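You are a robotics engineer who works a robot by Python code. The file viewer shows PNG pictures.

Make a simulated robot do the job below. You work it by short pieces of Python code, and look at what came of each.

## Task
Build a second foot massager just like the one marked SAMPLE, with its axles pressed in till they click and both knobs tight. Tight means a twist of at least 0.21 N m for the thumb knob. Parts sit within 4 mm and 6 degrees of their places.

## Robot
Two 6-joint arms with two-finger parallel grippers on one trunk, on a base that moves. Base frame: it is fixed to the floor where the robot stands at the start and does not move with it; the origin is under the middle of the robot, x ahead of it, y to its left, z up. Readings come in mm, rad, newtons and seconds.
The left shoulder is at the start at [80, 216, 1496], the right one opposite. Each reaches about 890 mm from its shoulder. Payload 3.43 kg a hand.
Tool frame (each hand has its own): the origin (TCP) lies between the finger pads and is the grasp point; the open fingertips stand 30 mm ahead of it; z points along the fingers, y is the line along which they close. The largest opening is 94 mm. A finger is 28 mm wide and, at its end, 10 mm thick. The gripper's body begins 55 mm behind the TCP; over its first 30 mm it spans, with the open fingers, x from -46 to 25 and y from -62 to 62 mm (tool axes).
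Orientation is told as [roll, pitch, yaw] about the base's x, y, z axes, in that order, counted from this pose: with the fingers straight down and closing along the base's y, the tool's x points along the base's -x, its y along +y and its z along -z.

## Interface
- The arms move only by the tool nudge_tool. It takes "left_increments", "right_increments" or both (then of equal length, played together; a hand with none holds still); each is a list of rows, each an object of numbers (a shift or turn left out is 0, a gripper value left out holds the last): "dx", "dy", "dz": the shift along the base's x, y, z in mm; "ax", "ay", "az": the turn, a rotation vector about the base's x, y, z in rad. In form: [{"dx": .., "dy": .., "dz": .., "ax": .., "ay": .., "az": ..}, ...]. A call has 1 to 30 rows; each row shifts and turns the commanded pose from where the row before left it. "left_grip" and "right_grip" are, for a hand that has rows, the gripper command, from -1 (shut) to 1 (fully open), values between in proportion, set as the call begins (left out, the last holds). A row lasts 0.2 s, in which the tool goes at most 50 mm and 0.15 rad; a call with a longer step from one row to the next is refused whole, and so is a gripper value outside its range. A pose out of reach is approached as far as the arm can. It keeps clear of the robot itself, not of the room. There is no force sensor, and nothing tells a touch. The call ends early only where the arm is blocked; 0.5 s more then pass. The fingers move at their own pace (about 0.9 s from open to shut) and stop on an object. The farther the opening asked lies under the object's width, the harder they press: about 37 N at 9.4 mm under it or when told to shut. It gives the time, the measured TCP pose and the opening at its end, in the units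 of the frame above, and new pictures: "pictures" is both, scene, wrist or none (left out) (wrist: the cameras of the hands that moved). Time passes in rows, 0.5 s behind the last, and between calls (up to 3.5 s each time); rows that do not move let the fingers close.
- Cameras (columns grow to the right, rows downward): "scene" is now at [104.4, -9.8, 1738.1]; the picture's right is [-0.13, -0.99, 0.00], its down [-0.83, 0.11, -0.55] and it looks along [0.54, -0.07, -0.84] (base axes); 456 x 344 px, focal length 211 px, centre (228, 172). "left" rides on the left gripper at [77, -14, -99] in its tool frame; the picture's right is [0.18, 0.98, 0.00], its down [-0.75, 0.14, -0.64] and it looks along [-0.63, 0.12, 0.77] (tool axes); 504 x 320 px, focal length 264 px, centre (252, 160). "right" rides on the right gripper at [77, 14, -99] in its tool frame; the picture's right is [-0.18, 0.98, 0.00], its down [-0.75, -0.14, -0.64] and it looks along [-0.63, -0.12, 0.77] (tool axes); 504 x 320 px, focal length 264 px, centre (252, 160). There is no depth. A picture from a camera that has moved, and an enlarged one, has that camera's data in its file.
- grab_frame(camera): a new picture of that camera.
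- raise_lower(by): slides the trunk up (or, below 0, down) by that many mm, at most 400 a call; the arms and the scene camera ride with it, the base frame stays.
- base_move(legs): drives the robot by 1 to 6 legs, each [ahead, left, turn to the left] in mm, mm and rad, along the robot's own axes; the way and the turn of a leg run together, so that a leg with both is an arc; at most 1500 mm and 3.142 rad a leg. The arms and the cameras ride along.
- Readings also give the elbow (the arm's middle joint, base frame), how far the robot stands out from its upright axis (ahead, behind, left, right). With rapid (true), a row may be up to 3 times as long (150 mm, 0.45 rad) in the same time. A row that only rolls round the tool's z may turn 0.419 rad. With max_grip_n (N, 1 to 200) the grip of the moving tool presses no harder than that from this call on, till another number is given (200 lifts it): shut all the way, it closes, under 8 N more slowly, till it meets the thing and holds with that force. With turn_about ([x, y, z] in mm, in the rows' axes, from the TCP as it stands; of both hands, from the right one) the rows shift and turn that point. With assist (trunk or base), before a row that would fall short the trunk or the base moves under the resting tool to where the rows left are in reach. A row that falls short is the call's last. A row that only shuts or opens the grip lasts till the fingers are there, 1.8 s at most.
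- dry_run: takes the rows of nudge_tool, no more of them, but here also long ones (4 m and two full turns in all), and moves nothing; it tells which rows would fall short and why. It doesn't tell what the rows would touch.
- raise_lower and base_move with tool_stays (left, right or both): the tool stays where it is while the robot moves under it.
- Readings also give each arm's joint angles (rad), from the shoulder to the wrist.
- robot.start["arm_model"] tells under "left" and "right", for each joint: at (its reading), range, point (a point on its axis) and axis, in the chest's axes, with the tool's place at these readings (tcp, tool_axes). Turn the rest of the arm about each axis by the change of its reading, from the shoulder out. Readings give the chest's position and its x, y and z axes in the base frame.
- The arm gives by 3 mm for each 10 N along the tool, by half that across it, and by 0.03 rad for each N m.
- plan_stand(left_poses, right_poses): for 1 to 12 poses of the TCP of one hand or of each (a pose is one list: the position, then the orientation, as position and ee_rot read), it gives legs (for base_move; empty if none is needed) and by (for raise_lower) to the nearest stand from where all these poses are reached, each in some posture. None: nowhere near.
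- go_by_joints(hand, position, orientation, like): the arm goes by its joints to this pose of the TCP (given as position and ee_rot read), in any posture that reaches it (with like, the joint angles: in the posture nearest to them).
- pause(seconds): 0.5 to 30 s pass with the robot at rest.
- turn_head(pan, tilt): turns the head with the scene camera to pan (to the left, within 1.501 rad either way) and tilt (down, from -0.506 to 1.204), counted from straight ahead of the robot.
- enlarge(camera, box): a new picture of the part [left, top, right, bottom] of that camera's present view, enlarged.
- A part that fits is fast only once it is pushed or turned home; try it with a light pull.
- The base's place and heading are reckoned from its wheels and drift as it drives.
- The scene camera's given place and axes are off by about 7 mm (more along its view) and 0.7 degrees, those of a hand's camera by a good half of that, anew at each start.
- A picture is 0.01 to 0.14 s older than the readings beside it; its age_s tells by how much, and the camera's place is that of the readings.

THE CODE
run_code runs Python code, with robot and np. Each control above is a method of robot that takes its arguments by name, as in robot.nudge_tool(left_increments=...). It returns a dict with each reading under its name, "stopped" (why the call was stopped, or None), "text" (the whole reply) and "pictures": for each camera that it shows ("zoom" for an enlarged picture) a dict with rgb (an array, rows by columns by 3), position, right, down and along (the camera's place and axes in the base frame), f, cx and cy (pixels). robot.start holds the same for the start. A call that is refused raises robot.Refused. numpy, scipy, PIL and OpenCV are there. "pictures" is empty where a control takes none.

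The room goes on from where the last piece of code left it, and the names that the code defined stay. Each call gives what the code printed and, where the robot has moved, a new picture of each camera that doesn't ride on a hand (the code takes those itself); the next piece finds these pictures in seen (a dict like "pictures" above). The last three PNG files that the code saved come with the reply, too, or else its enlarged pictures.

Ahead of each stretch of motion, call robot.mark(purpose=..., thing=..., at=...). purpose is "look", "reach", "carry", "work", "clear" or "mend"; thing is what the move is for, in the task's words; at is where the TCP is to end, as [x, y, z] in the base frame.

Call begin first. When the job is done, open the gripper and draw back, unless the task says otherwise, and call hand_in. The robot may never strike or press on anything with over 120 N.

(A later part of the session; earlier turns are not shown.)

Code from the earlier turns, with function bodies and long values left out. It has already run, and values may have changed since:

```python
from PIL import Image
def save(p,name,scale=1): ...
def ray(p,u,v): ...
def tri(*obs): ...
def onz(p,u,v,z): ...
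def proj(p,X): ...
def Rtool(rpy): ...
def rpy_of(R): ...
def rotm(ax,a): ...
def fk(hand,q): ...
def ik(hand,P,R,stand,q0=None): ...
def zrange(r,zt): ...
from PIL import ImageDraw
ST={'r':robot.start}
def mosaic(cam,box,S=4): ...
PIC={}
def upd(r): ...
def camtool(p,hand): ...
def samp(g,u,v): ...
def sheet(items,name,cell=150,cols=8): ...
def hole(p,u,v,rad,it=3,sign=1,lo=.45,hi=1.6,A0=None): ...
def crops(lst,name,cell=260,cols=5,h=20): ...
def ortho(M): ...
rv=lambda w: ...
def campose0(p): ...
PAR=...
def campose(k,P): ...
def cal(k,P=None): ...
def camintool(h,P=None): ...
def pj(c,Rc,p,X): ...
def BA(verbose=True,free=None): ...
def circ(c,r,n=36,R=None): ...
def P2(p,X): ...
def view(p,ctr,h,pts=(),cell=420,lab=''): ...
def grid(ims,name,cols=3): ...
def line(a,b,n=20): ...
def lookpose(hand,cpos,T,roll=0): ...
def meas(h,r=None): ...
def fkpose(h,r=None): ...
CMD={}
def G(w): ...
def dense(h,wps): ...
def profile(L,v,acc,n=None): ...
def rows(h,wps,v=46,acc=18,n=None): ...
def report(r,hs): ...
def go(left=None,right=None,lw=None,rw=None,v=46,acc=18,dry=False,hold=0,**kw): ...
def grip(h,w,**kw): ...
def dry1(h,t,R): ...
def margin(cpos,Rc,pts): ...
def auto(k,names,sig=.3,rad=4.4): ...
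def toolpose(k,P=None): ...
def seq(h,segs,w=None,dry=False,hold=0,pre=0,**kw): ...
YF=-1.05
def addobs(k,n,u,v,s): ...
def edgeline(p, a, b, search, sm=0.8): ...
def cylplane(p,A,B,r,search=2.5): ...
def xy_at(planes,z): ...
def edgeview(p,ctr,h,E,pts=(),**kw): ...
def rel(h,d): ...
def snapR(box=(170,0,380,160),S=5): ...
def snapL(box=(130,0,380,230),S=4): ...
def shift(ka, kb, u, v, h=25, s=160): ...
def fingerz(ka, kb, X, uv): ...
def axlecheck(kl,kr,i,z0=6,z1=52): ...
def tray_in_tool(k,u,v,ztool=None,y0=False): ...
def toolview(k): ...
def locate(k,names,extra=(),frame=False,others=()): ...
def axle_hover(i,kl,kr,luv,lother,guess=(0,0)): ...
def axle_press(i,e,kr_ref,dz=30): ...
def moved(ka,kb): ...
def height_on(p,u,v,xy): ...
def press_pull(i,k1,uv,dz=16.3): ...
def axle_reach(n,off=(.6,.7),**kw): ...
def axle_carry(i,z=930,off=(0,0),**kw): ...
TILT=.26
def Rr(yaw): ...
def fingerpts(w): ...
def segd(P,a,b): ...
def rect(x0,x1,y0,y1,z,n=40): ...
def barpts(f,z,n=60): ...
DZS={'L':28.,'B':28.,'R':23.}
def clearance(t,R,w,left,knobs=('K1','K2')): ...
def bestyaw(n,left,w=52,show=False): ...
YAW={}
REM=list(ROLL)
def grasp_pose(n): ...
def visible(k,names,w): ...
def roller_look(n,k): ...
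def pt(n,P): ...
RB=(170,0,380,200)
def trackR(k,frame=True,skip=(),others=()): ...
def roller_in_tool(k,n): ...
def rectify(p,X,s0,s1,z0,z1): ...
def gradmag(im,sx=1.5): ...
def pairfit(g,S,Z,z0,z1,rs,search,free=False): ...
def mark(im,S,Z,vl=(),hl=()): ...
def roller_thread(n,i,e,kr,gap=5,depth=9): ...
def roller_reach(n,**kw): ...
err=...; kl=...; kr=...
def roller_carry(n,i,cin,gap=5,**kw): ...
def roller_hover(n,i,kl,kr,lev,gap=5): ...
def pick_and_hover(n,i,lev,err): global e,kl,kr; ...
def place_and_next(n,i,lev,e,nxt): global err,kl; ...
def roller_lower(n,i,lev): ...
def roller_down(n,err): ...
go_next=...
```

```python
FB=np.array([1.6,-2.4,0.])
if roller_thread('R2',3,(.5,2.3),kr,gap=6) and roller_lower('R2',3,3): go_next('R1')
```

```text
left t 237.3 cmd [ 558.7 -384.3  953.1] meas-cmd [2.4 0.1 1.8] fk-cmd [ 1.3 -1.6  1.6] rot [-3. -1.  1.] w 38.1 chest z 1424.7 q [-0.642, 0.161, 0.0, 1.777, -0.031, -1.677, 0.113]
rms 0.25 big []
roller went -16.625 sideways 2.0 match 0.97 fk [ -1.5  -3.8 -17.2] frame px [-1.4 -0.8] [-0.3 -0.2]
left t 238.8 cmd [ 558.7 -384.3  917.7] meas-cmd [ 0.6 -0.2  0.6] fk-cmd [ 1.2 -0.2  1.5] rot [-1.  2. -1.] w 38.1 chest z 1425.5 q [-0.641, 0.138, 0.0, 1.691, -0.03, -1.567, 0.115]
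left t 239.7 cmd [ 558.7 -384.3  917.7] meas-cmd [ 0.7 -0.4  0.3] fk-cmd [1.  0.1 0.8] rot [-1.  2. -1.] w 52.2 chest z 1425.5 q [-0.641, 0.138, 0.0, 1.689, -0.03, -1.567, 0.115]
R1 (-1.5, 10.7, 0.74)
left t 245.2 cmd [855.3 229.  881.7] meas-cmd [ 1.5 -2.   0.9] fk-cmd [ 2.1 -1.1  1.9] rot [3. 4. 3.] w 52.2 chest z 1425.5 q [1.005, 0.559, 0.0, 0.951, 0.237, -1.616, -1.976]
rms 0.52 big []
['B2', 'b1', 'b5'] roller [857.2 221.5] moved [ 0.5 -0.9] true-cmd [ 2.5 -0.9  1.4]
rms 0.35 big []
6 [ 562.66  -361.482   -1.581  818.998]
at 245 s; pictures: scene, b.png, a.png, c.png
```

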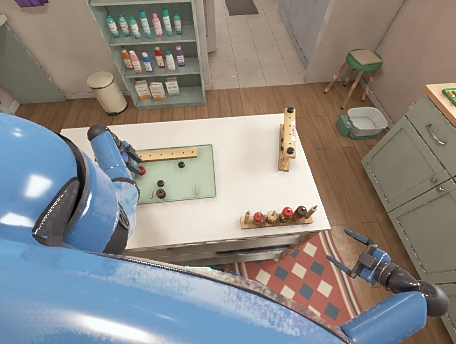

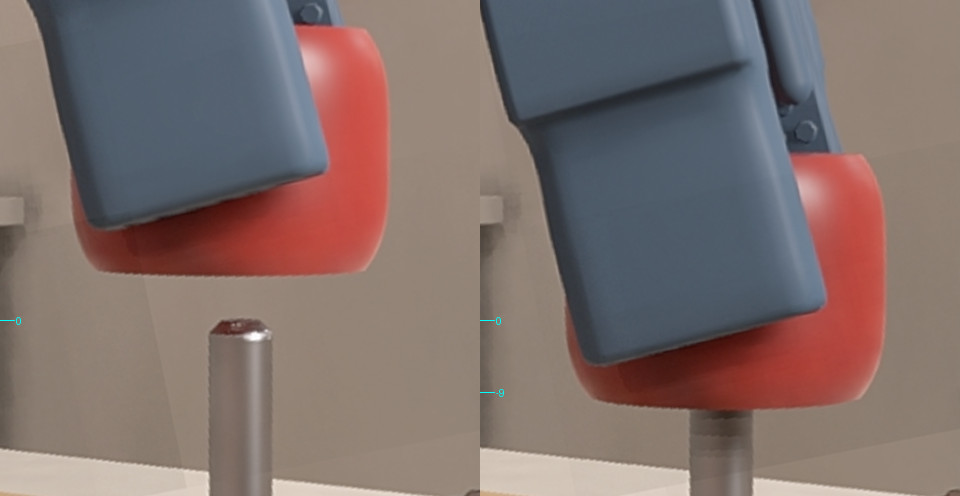

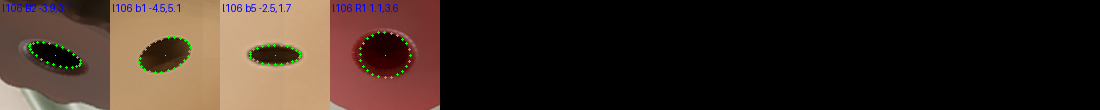

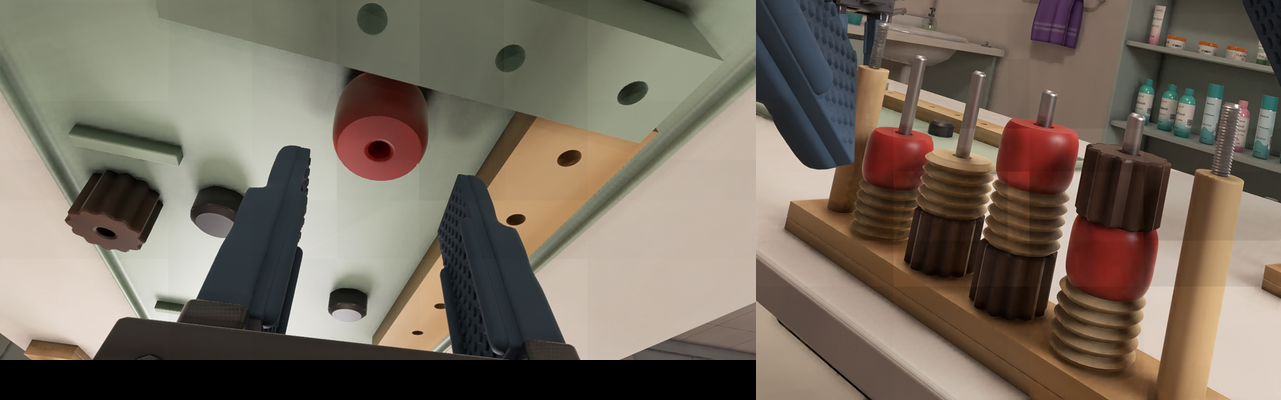

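```python
pick_and_hover('R1',2,3,err)
```

```text
left t 246.5 cmd [854.3 228.2 842.1] meas-cmd [1.1 1.2 0. ] fk-cmd [1.5 1.1 2. ] rot [3. 4. 3.] w 52.2 chest z 1425.5 q [1.009, 0.599, 0.0, 0.754, 0.237, -1.461, -2.018]
left t 247.4 cmd [854.3 228.2 842.1] meas-cmd [0.8 1.4 0. ] fk-cmd [0.6 1.8 1.7] rot [3. 2. 3.] w 38.6 chest z 1425.5 q [1.011, 0.597, 0.0, 0.756, 0.237, -1.461, -2.018]
in tool [-3.5  0.3 23.9]
left t 252.8 cmd [ 558.8 -327.9  968.1] meas-cmd [ 0.4 -2.8 -0.3] fk-cmd [ 0.3 -2.4  0.4] rot [ 0. -2.  1.] w 38.6 chest z 1425.5 q [-0.585, 0.038, 0.0, 1.972, -0.019, -1.749, 0.056]
rms 0.35 big []
right: axle 0.25 roller -0.75 (r 4.1 19.7)  left: axle -0.44 roller hole 1.14 outline 0.94 roller-axle [-1.59 -0.2 ] in tool [-3.3  0.1 23.9] eR [ 0.72 -0.7 ] eL [-0.78 -0.62]
at 253 s; pictures: scene, a.png
```

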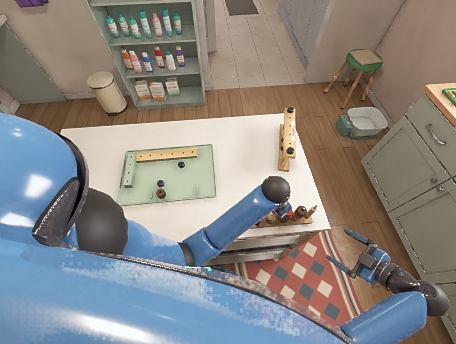

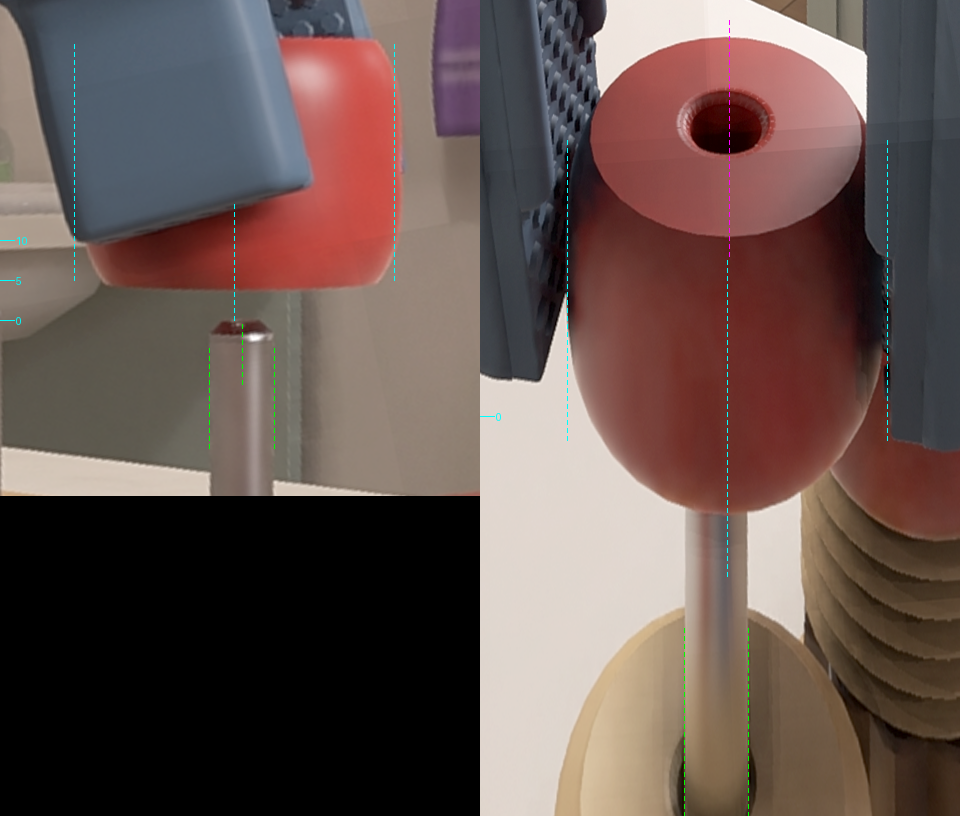

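```python
if roller_thread('R1',2,(-.9,-.9),kr,gap=4.5) and roller_lower('R1',2,3): go_next('B2')
```

```text
left t 254.2 cmd [ 559.7 -327.   954.6] meas-cmd [ 1.7 -0.8  0.3] fk-cmd [ 1.  -1.3  0.4] rot [-0. -1.  0.] w 38.6 chest z 1425.5 q [-0.578, 0.024, 0.0, 1.944, -0.017, -1.707, 0.052]
rms 0.35 big []
roller went -14.125 sideways -0.125 match 0.92 fk [  1.7   2.  -13.5] frame px [-0.  -0.1] [-0.  -0.1]
left t 255.5 cmd [ 559.7 -327.   917.7] meas-cmd [ 2.2 -2.   1.3] fk-cmd [ 1.3 -1.   1.2] rot [-2. -2.  0.] w 38.6 chest z 1425.5 q [-0.576, 0.0, 0.0, 1.855, -0.016, -1.592, 0.052]
left t 256.3 cmd [ 559.7 -327.   917.7] meas-cmd [ 2.2 -0.5  0.3] fk-cmd [1.3 0.4 0.4] rot [-2. -2.  0.] w 52.6 chest z 1425.5 q [-0.576, -0.002, 0.0, 1.855, -0.016, -1.592, 0.051]
B2 (0.2, 7.3, 1.79)
left t 261.1 cmd [719.3 120.  886.6] meas-cmd [-0.2 -2.6  1.3] fk-cmd [ 0.7 -1.7  2.7] rot [ 1.  6. -4.] w 52.6 chest z 1425.5 q [0.777, -0.148, 0.0, 1.915, 0.01, -1.508, -0.052]
rms 0.35 big []
['b3', 'b6'] roller [727.6 121.1] moved [0.3 0.3] true-cmd [ 0.2 -2.6  1.6]
rms 0.37 big []
6 [ 562.504 -361.486   -1.582  818.998]
at 261 s; pictures: scene, b.png, a.png, c.png
```

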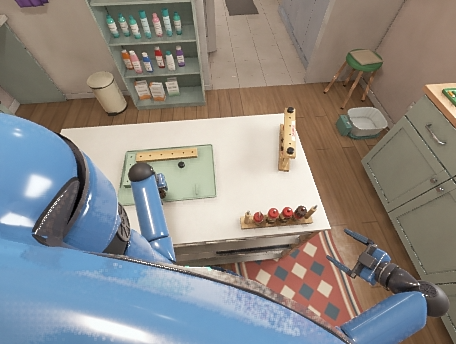

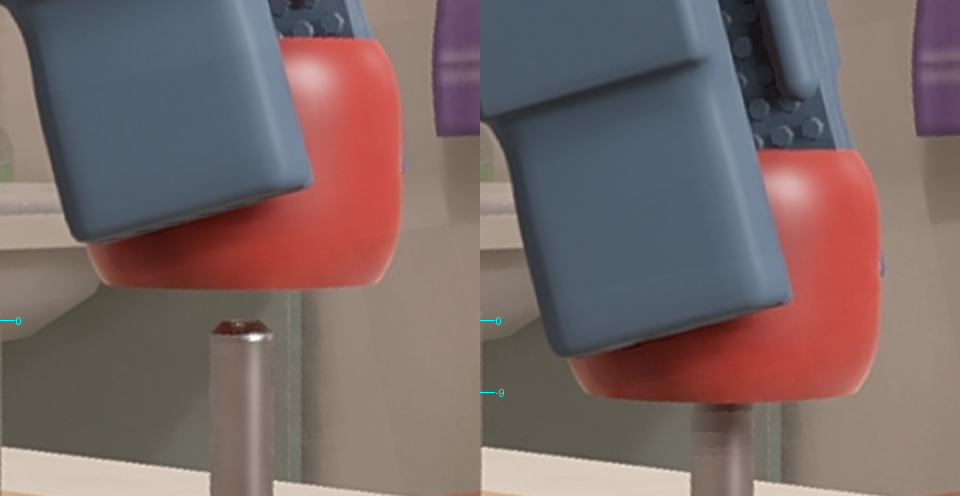

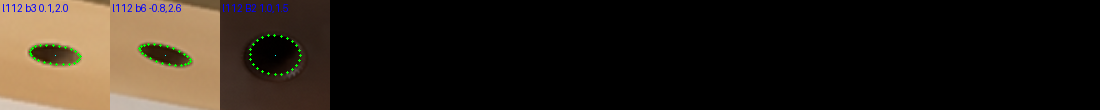

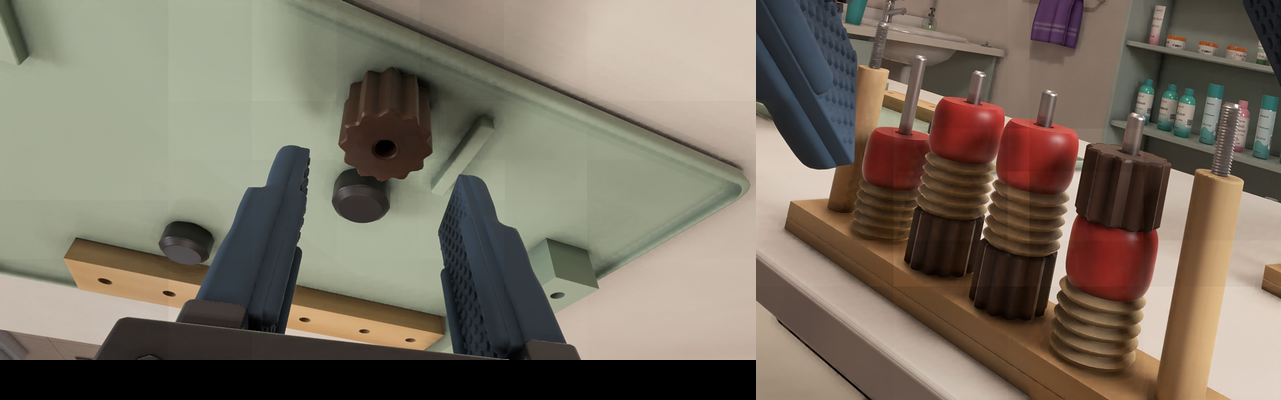

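```python
FB=np.array([1.9,-1.6,0.])
pick_and_hover('B2',1,3,err)
```

```text
left t 262.4 cmd [720.3 122.3 846.8] meas-cmd [ 0.7 -1.4  1.9] fk-cmd [ 1.2 -1.3  2.1] rot [ 1.  6. -4.] w 52.6 chest z 1425.5 q [0.785, -0.143, 0.0, 1.784, 0.014, -1.384, -0.063]
left t 263.1 cmd [720.3 122.3 846.8] meas-cmd [ 0.8 -1.5  1.7] fk-cmd [ 1.4 -0.8  2.2] rot [-0.  5.  3.] w 38.5 chest z 1425.5 q [0.784, -0.143, 0.0, 1.784, 0.01, -1.382, -0.051]
in tool [ 0.3  0.4 27.9]
left t 268.2 cmd [ 560.9 -275.4  973. ] meas-cmd [ 1.8 -1.9  0.7] fk-cmd [ 1.7 -0.4  1.7] rot [ 2. -1. -1.] w 38.5 chest z 1425.5 q [-0.496, -0.079, 0.0, 2.121, 0.005, -1.782, -0.026]
rms 0.24 big []
right: axle 0.19 roller 1.38 (r 4.1 19.4)  left: axle -0.12 roller hole -0.68 outline -1.50 roller-axle [ 1.1  -0.53] in tool [-0.7  0.  28.2] eR [ 0.78 -0.63] eL [-0.8  -0.61]
at 268 s; pictures: scene, a.png
```

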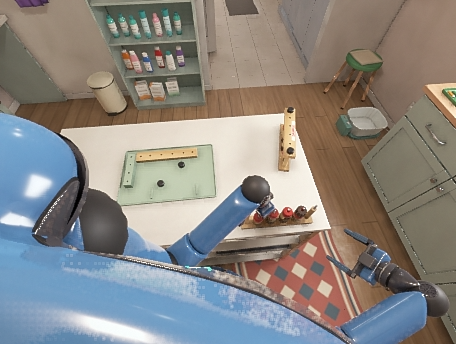

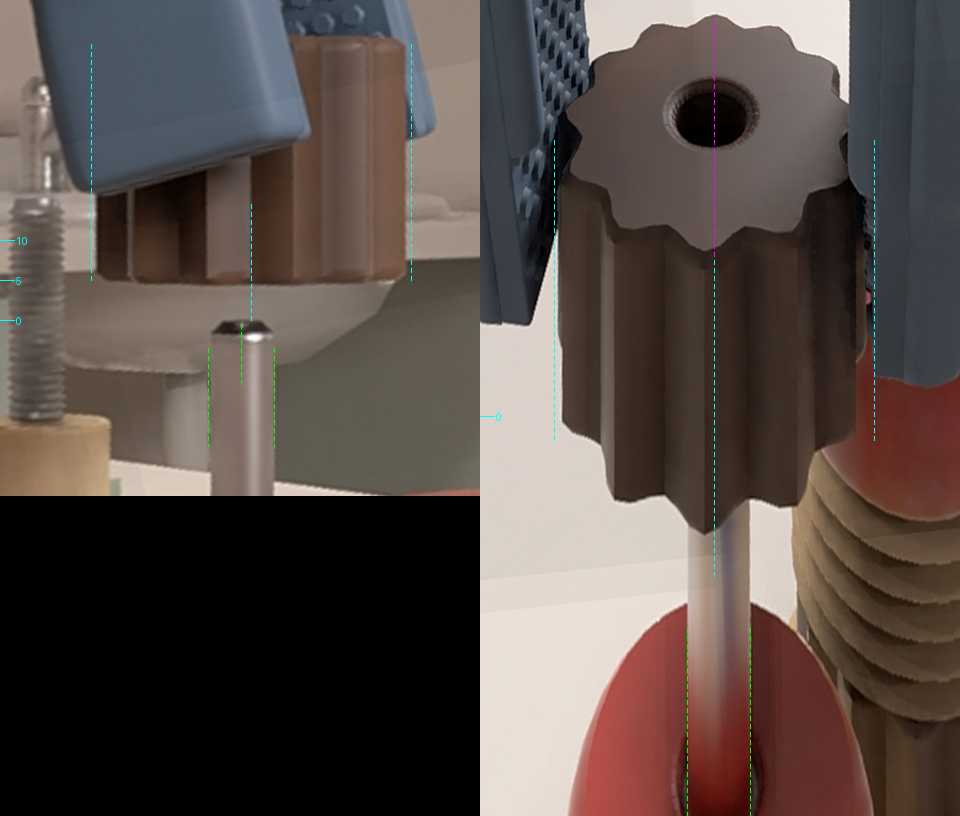

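```python
ok=roller_thread('B2',1,(1.2,-.3),kr) and roller_lower('B2',1,3)
print(ok,PAR['bar'])
RBAR=Rtool([0,0,PAR['bar'][2]]);cb=np.r_[PAR['bar'][:2],0]-[1,-1,0]
def bar_reach(dry=True,zend=884):
    p=CMD['left'][0];a=np.array([p[0]+65,p[1]+15,978])
    return seq('left',[([([p[0],p[1],974],None)],30,18),([(a,Rr(YF)),([805,-90,945],Rtool([0,-.1,-1.35])),(cb+[0,0,906],RBAR)],46,15),([(cb+[0,0,zend],None)],14,9)],dry=dry)
for z in (884,842,839): bar_reach(True,z)
```

```text
left t 269.5 cmd [ 559.7 -275.1  959. ] meas-cmd [ 0.2 -1.8  2.6] fk-cmd [ 1.1 -0.9  2.6] rot [ 2. -2. -1.] w 38.5 chest z 1425.5 q [-0.504, -0.094, 0.0, 2.093, 0.0, -1.738, -0.019]
rms 0.23 big []
roller went -14.0 sideways -1.625 match 0.75 fk [ -1.9  -0.2 -13.1] frame px [-0.   0.1] [-9.6 20. ]
left t 270.8 cmd [ 559.7 -275.1  922.6] meas-cmd [ 1.  -1.9  2.5] fk-cmd [ 1.4 -0.7  1.9] rot [ 2. -1. -1.] w 38.5 chest z 1425.5 q [-0.501, -0.119, 0.0, 1.998, 0.003, -1.62, -0.023]
left t 271.6 cmd [ 559.7 -275.1  922.6] meas-cmd [ 1.2 -1.5  2. ] fk-cmd [ 2.1 -0.7  1.6] rot [ 2. -1. -1.] w 52.8 chest z 1425.5 q [-0.499, -0.119, 0.0, 1.997, 0.003, -1.618, -0.024]
True [940.60628097 106.32500284  -1.56203165 824.07188395]
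23 rows (not moved): every row is in reach
26 rows (not moved): every row is in reach
27 rows (not moved): every row is in reach
at 272 s; pictures: scene, b.png
```

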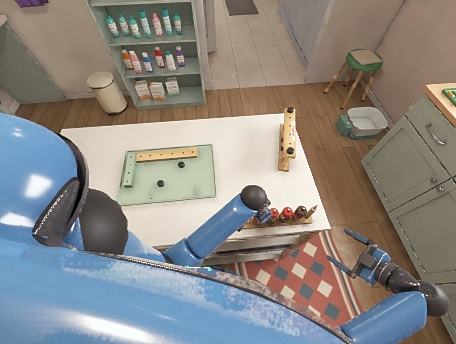

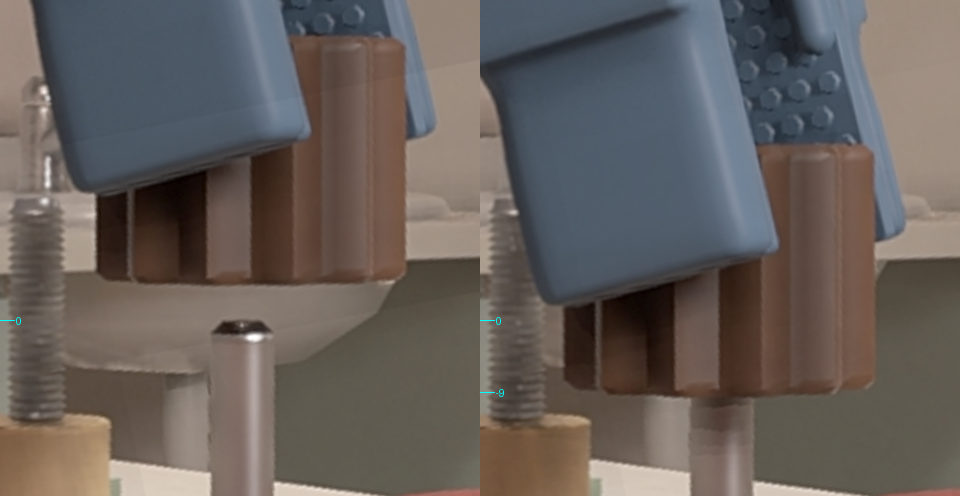

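```python
KL_TAB=snapL((0,0,504,240),3)
def bar_reach(zend=884):
    p=CMD['left'][0];a=np.array([p[0]+65,p[1]+15,978])
    return seq('left',[([([p[0],p[1],974],None)],30,18),([(a,Rr(YF)),([805,-90,945],Rtool([0,-.1,-1.35])),(cb+[0,0,906],RBAR)],46,15),([(cb+[0,0,zend],None)],14,9)],w=64)
robot.mark(purpose='reach',thing='top bar',at=list(cb+[0,0,884]))
r=bar_reach()
kl=snapL((0,0,504,240),3);save(PIC[kl],'b.png');save(PIC[KL_TAB],'a.png')
KR_FULL=snapR((150,0,380,200));save(PIC[KR_FULL],'c.png')
PIC['s5']=mosaic('scene',[130,135,335,235],6)
```

```text
left t 276.6 cmd [939.6 107.3 884. ] meas-cmd [ 2.  -1.1  1.2] fk-cmd [ 1.7 -1.1  1.9] rot [-0.  1.  1.] w 63.8 chest z 1425.5 q [0.656, 0.696, 0.0, 0.737, -0.002, -1.435, -1.688]
at 277 s; pictures: scene, b.png, a.png, c.png
```

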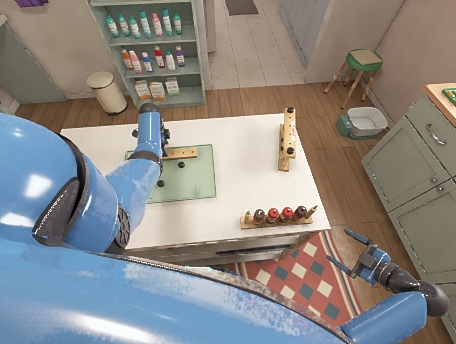

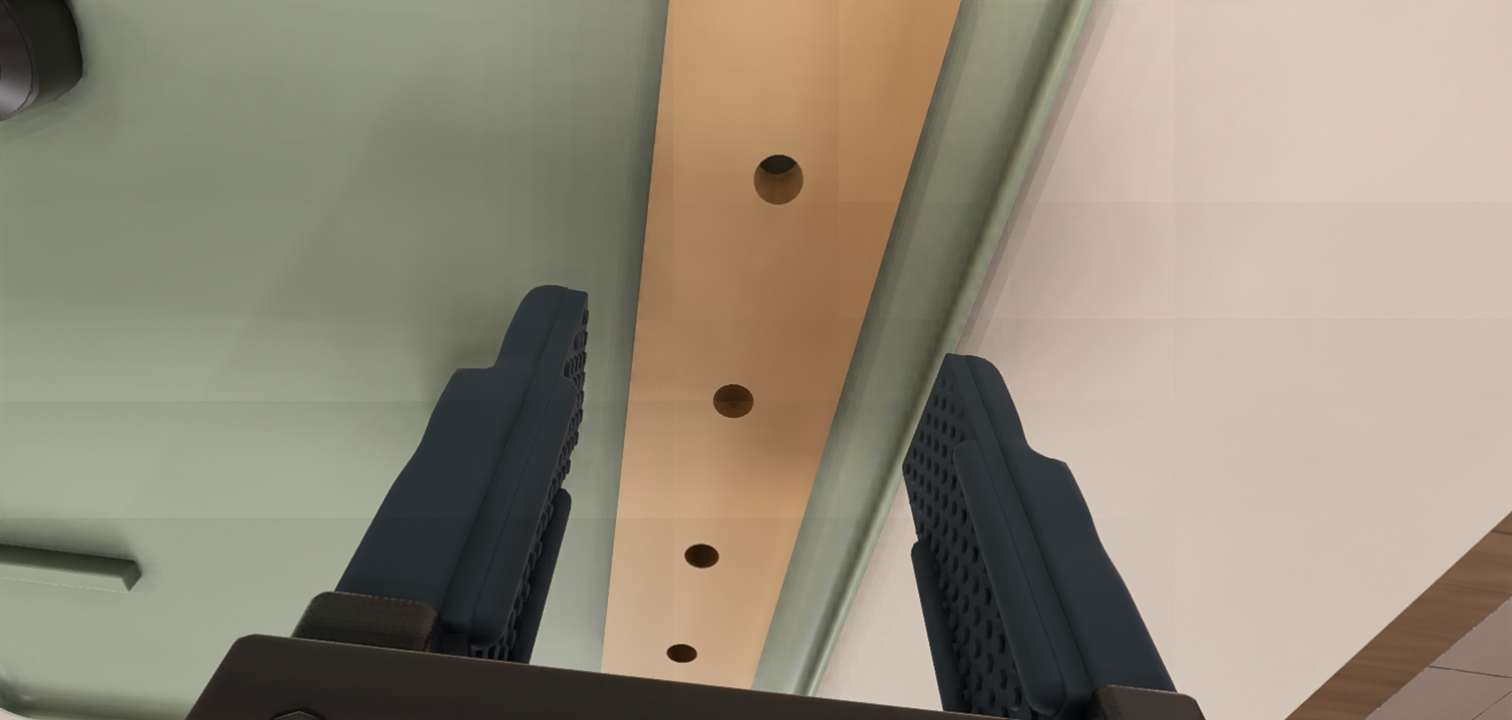

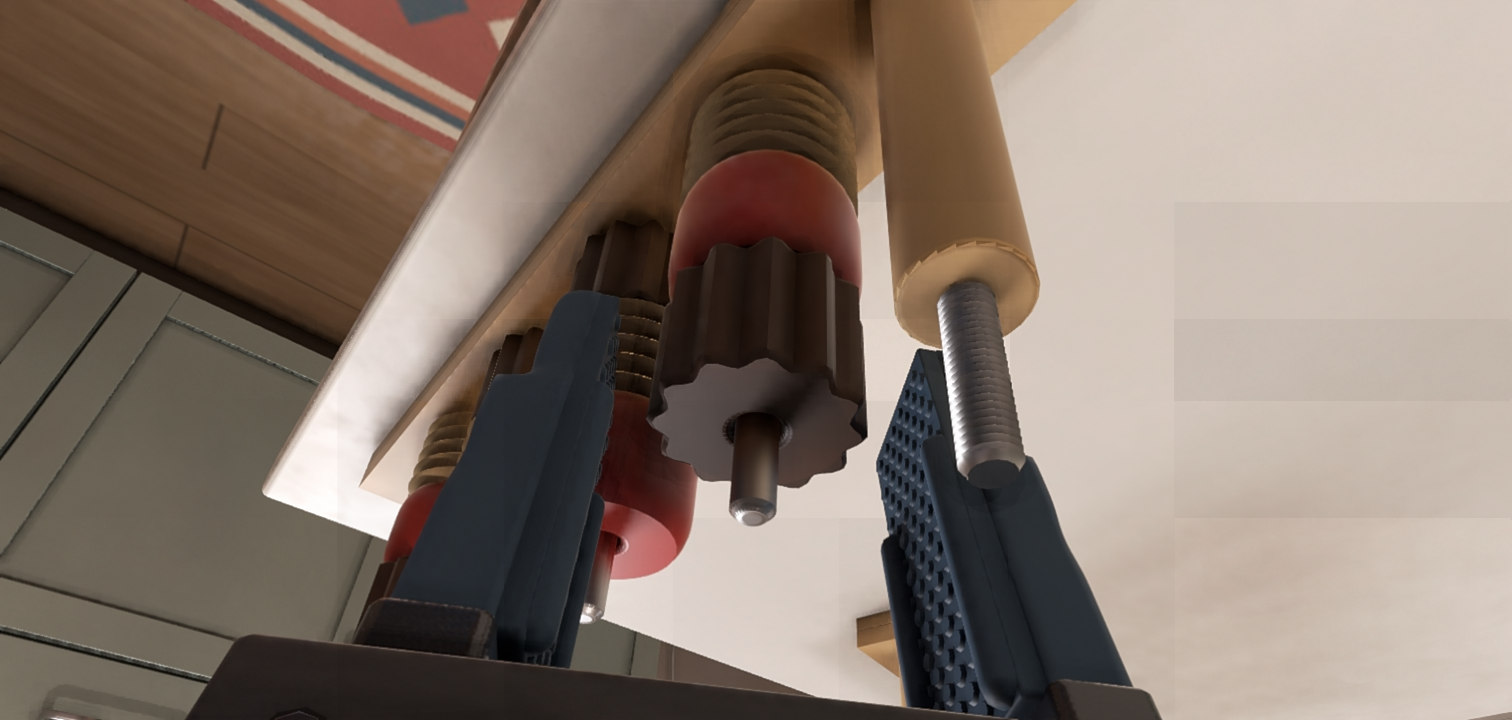

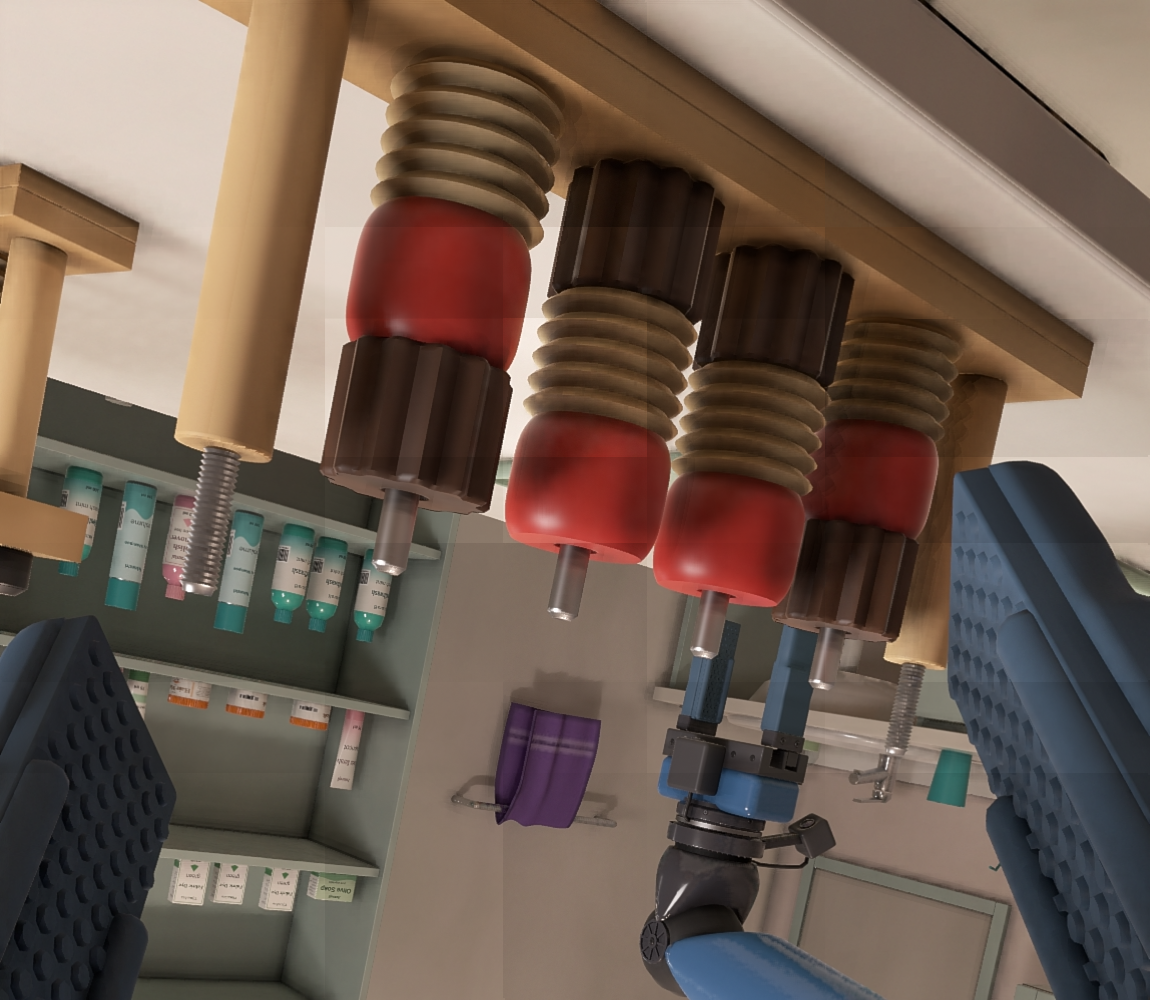

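```python
it=locate(kl,['b3','b4','b5','b6']);t,R=toolpose(kl);err=t-CMD['left'][0];print(np.round(t,1),rpy_of(R),err,[np.round(np.linalg.norm(i[2],2),1) for i in it])
c=np.r_[PAR['bar'][:2],841.5]-err*[1,1,.8]
robot.mark(purpose='reach',thing='top bar',at=list(c))
r=seq('left',[([(c,None)],11,7)],w=61)
kl=snapL((130,0,380,230),4);save(PIC[kl],'b.png')
it=locate(kl,['b3','b4','b5']);t,R=toolpose(kl);print(np.round(t,1),np.round(R.T@(np.r_[PAR['bar'][:2],PAR['bar'][3]]-t),1))
```

```text
rms 0.32 big []
[941.6 106.9 885.4] [-0.0036872   0.00108178 -1.55921105] [ 2.00364945 -0.3842341   1.44940833] [np.float64(24.7), np.float64(19.9), np.float64(16.7), np.float64(14.8)]
left t 278.1 cmd [938.6 106.7 840.3] meas-cmd [0.8 0.6 1.2] fk-cmd [ 1.  -0.9  1.6] rot [-2. -2.  1.] w 60.3 chest z 1422.6 q [0.658, 0.803, 0.0, 0.393, 0.002, -1.194, -1.691]
rms 6.47 big [('l121', 'b4', [1.5, 3.9]), ('l121', 'b5', [-13.4, -7.2])]
rms 0.19 big []
[940.6 107.1 841.4] [-0.8  0.1 17.4]
at 278 s; pictures: scene, b.png
```

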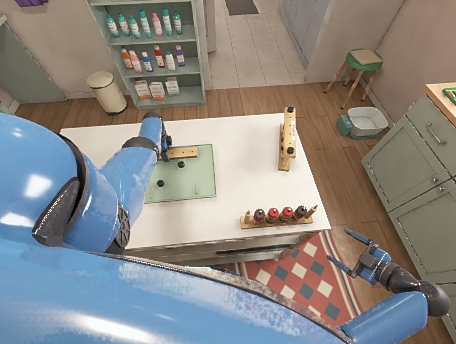

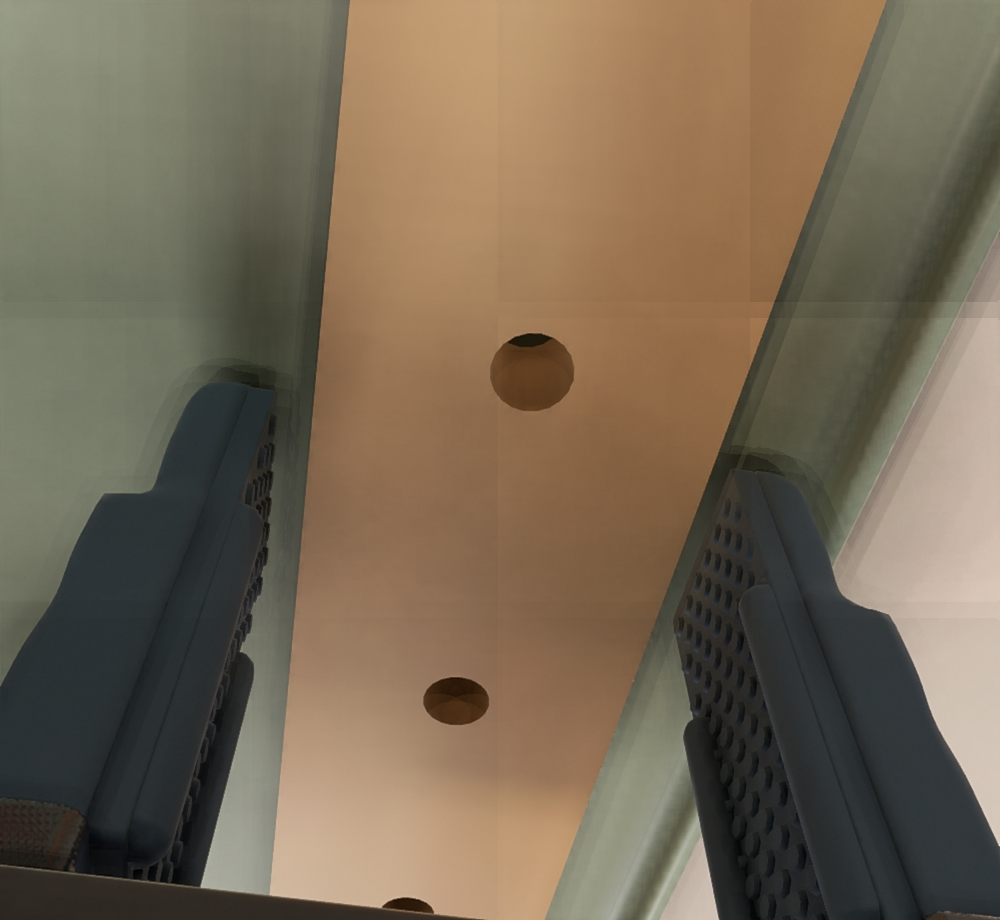

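```python
grip('left',30)
k=snapL((130,0,380,230),4)
robot.mark(purpose='carry',thing='top bar',at=list(rel('left',[0,0,48])))
z0=ST['r']['chest position'][2]
r=upd(robot.raise_lower(by=48))
for h in CMD: CMD[h]=(CMD[h][0]+[0,0,48],CMD[h][1])
report(r,['left','right'])
kl=snapL((130,0,380,240),4);save(PIC[kl],'b.png')
print(shift(k,kl,532,372,50,20),shift(k,kl,456,700,40,20))
kr=snapR((130,0,400,200));PAR['e_'+kr]=np.zeros(6);p=cal(kr);im=Image.fromarray(p['rgb']);d=ImageDraw.Draw(im)
for z in (946,964):
    for q in P2(p,barpts(PAR['frame'],z)): d.ellipse([q[0]-2,q[1]-2,q[0]+2,q[1]+2],fill=(0,255,0))
im.save('c.png')
```

```text
left t 279.5 cmd [938.6 106.7 840.3] meas-cmd [1.4 0.5 2.8] fk-cmd [ 1.9 -0.2  2.9] rot [-1. -2.  1.] w 49.5 chest z 1423.0 q [0.658, 0.798, 0.0, 0.407, 0.002, -1.201, -1.691]
left t 280.9 cmd [938.6 106.7 888.3] meas-cmd [ 2.2 -1.1  3.7] fk-cmd [ 0.4 -0.1  1.2] rot [-1. -2.  1.] w 49.5 chest z 1471.8 q [0.658, 0.81, 0.0, 0.374, 0.002, -1.183, -1.689]
right t 280.9 cmd [ 400.7 -520.1 1010.6] meas-cmd [ 1.1 -2.9 -2.3] fk-cmd [-0.4 -0.6 -2. ] rot [1. 3. 0.] w 94.0 chest z 1471.8 q [0.688, -0.201, 0.0, 1.946, 0.969, -1.812, -1.953]
(array([-0.10091875,  0.08930939]), np.float32(0.9380109)) (array([ 0.00954738, -0.01879013]), np.float32(0.996902))
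at 281 s; pictures: scene, b.png, c.png
```

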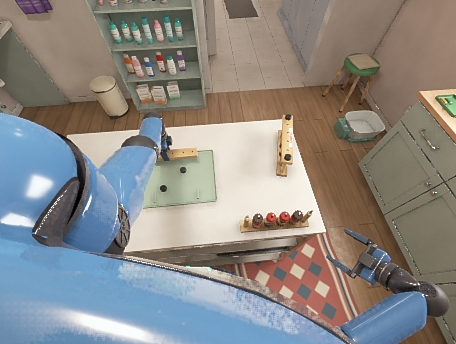

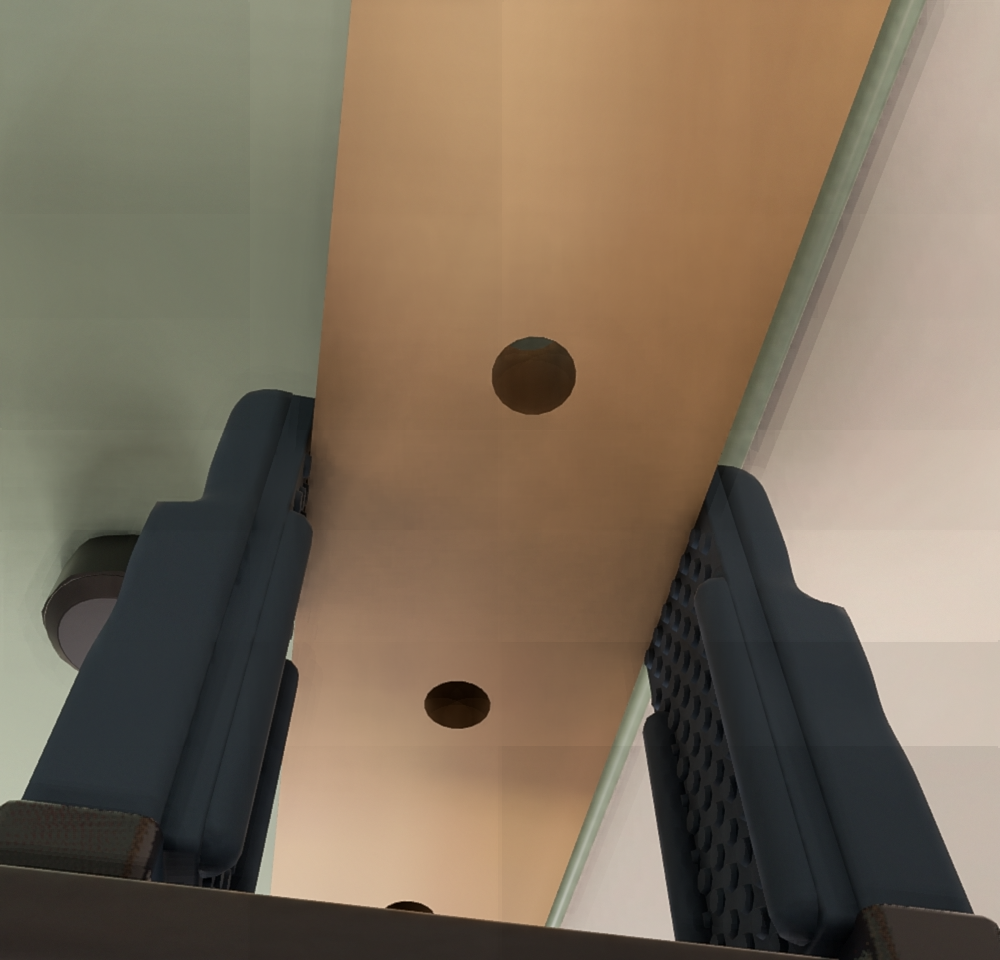

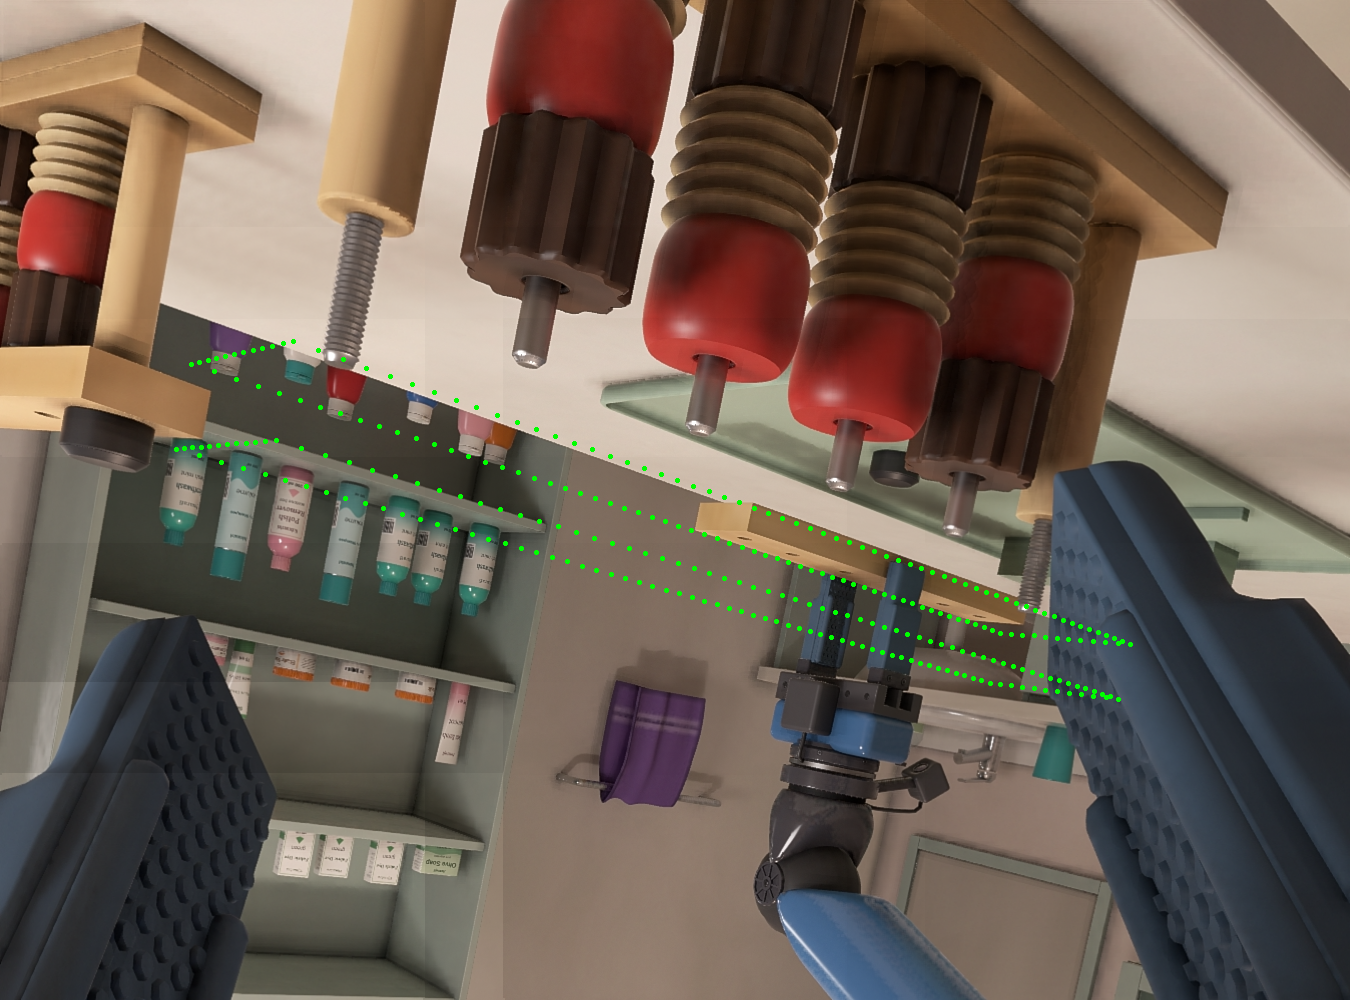

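```python
def bar_in_tool(k,z=17.3):
    tv=toolview(k);Xs=[];its=[]
    for x in (26.2,-27.8):
        c=P2(tv,[x,0,z]);J=np.array([P2(tv,[x+4.5,0,z])-c,P2(tv,[x,4.5,z])-c]).T;w,V=np.linalg.eigh(J@J.T);A0=V@np.diag(np.sqrt(w))@V.T
        cc,A,_=hole(tv,*c,np.sqrt(w[1]),A0=A0,lo=.7,hi=1.3);Xs.append(onz_(tv,*cc,z));its.append((tv,cc,A,''))
    E=[]
    for sg in (1,-1):
        a,b=edgeline(tv,P2(tv,[55,sg*25,z]),P2(tv,[20,sg*25,z]),10);E.append((onz_(tv,*a,z),onz_(tv,*b,z)))
    return Xs,E,its
def onz_(p,u,v,z): o,d=ray(p,u,v);return o+d*(z-o[2])/d[2]
Xs,E,its=bar_in_tool(kl);print(np.round(Xs,2),np.linalg.norm(Xs[0]-Xs[1]),np.round(E,2))
F=PAR['frame'];RF=Rtool([0,0,F[2]]);cF=np.array([F[0]-1+.8,F[1]+1+.8,941.5+4+18+17.3-1.5])
robot.mark(purpose='carry',thing='top bar onto the studs',at=list(cF))
r=seq('left',[([([915,80,925],None),([830,-50,965],None),([730,-255,990],RF),(cF+[115,0,8],RF)],42,14)])
kl1=snapL((0,0,400,240),4);save(PIC[kl1],'b.png')
```

```text
[[ 25.86   0.35  17.3 ]
 [-28.49   0.26  17.3 ]] 54.34378786602384 [[[ 54.92  25.62  17.3 ]
  [ 19.9   25.52  17.3 ]]

 [[ 55.02 -24.78  17.3 ]
  [ 20.02 -24.79  17.3 ]]]
left t 284.9 cmd [ 677.3 -359.7  987.3] meas-cmd [ 0.6 -1.7  3.1] fk-cmd [ 0.6 -0.7  1.5] rot [ 2.  2. -1.] w 49.5 chest z 1471.8 q [-0.387, 0.415, 0.0, 1.393, 0.0, -1.812, -0.667]
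at 285 s; pictures: scene, b.png
```

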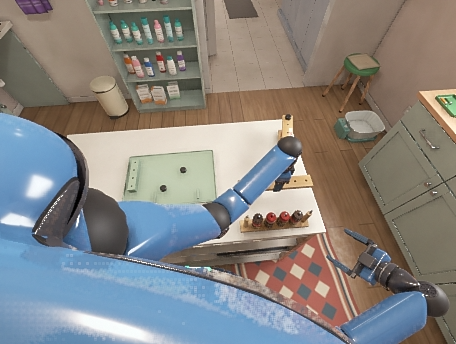

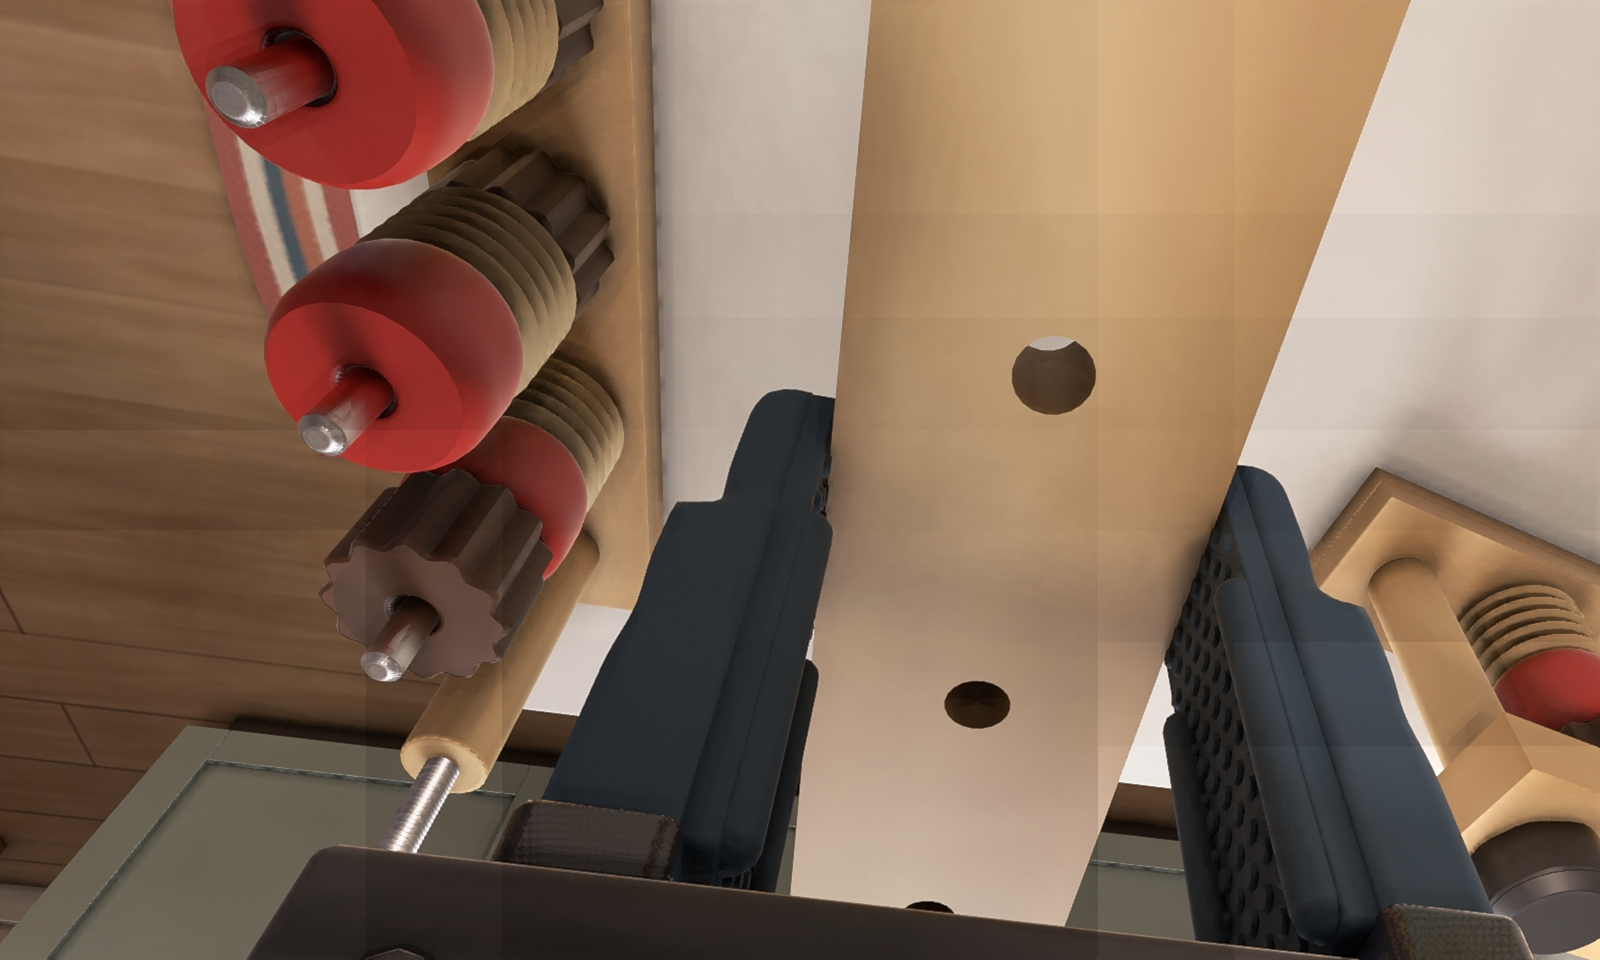

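```python
_pt1=pt
def pt(n,P):
    if n[0]=='p': return _pt1('s'+n[1],P)*[1,1,0]+[0,0,P['frame'][3]+92.3]
    return _pt1(n,P)
KR2=snapR((130,0,400,200));PAR['e_'+KR2]=np.zeros(6)
crops([(kl1,226,96,36),(kl1,319,434,30),(kl1,378,667,28),(kl1,443,764,55)]+[(KR2,*P2(cal(KR2),pt(n,PAR)),25) for n in ['s2','t4','t3','t2','t1','s1']],'a.png',cell=250)
```

```text
at 285 s; pictures: a.png
```

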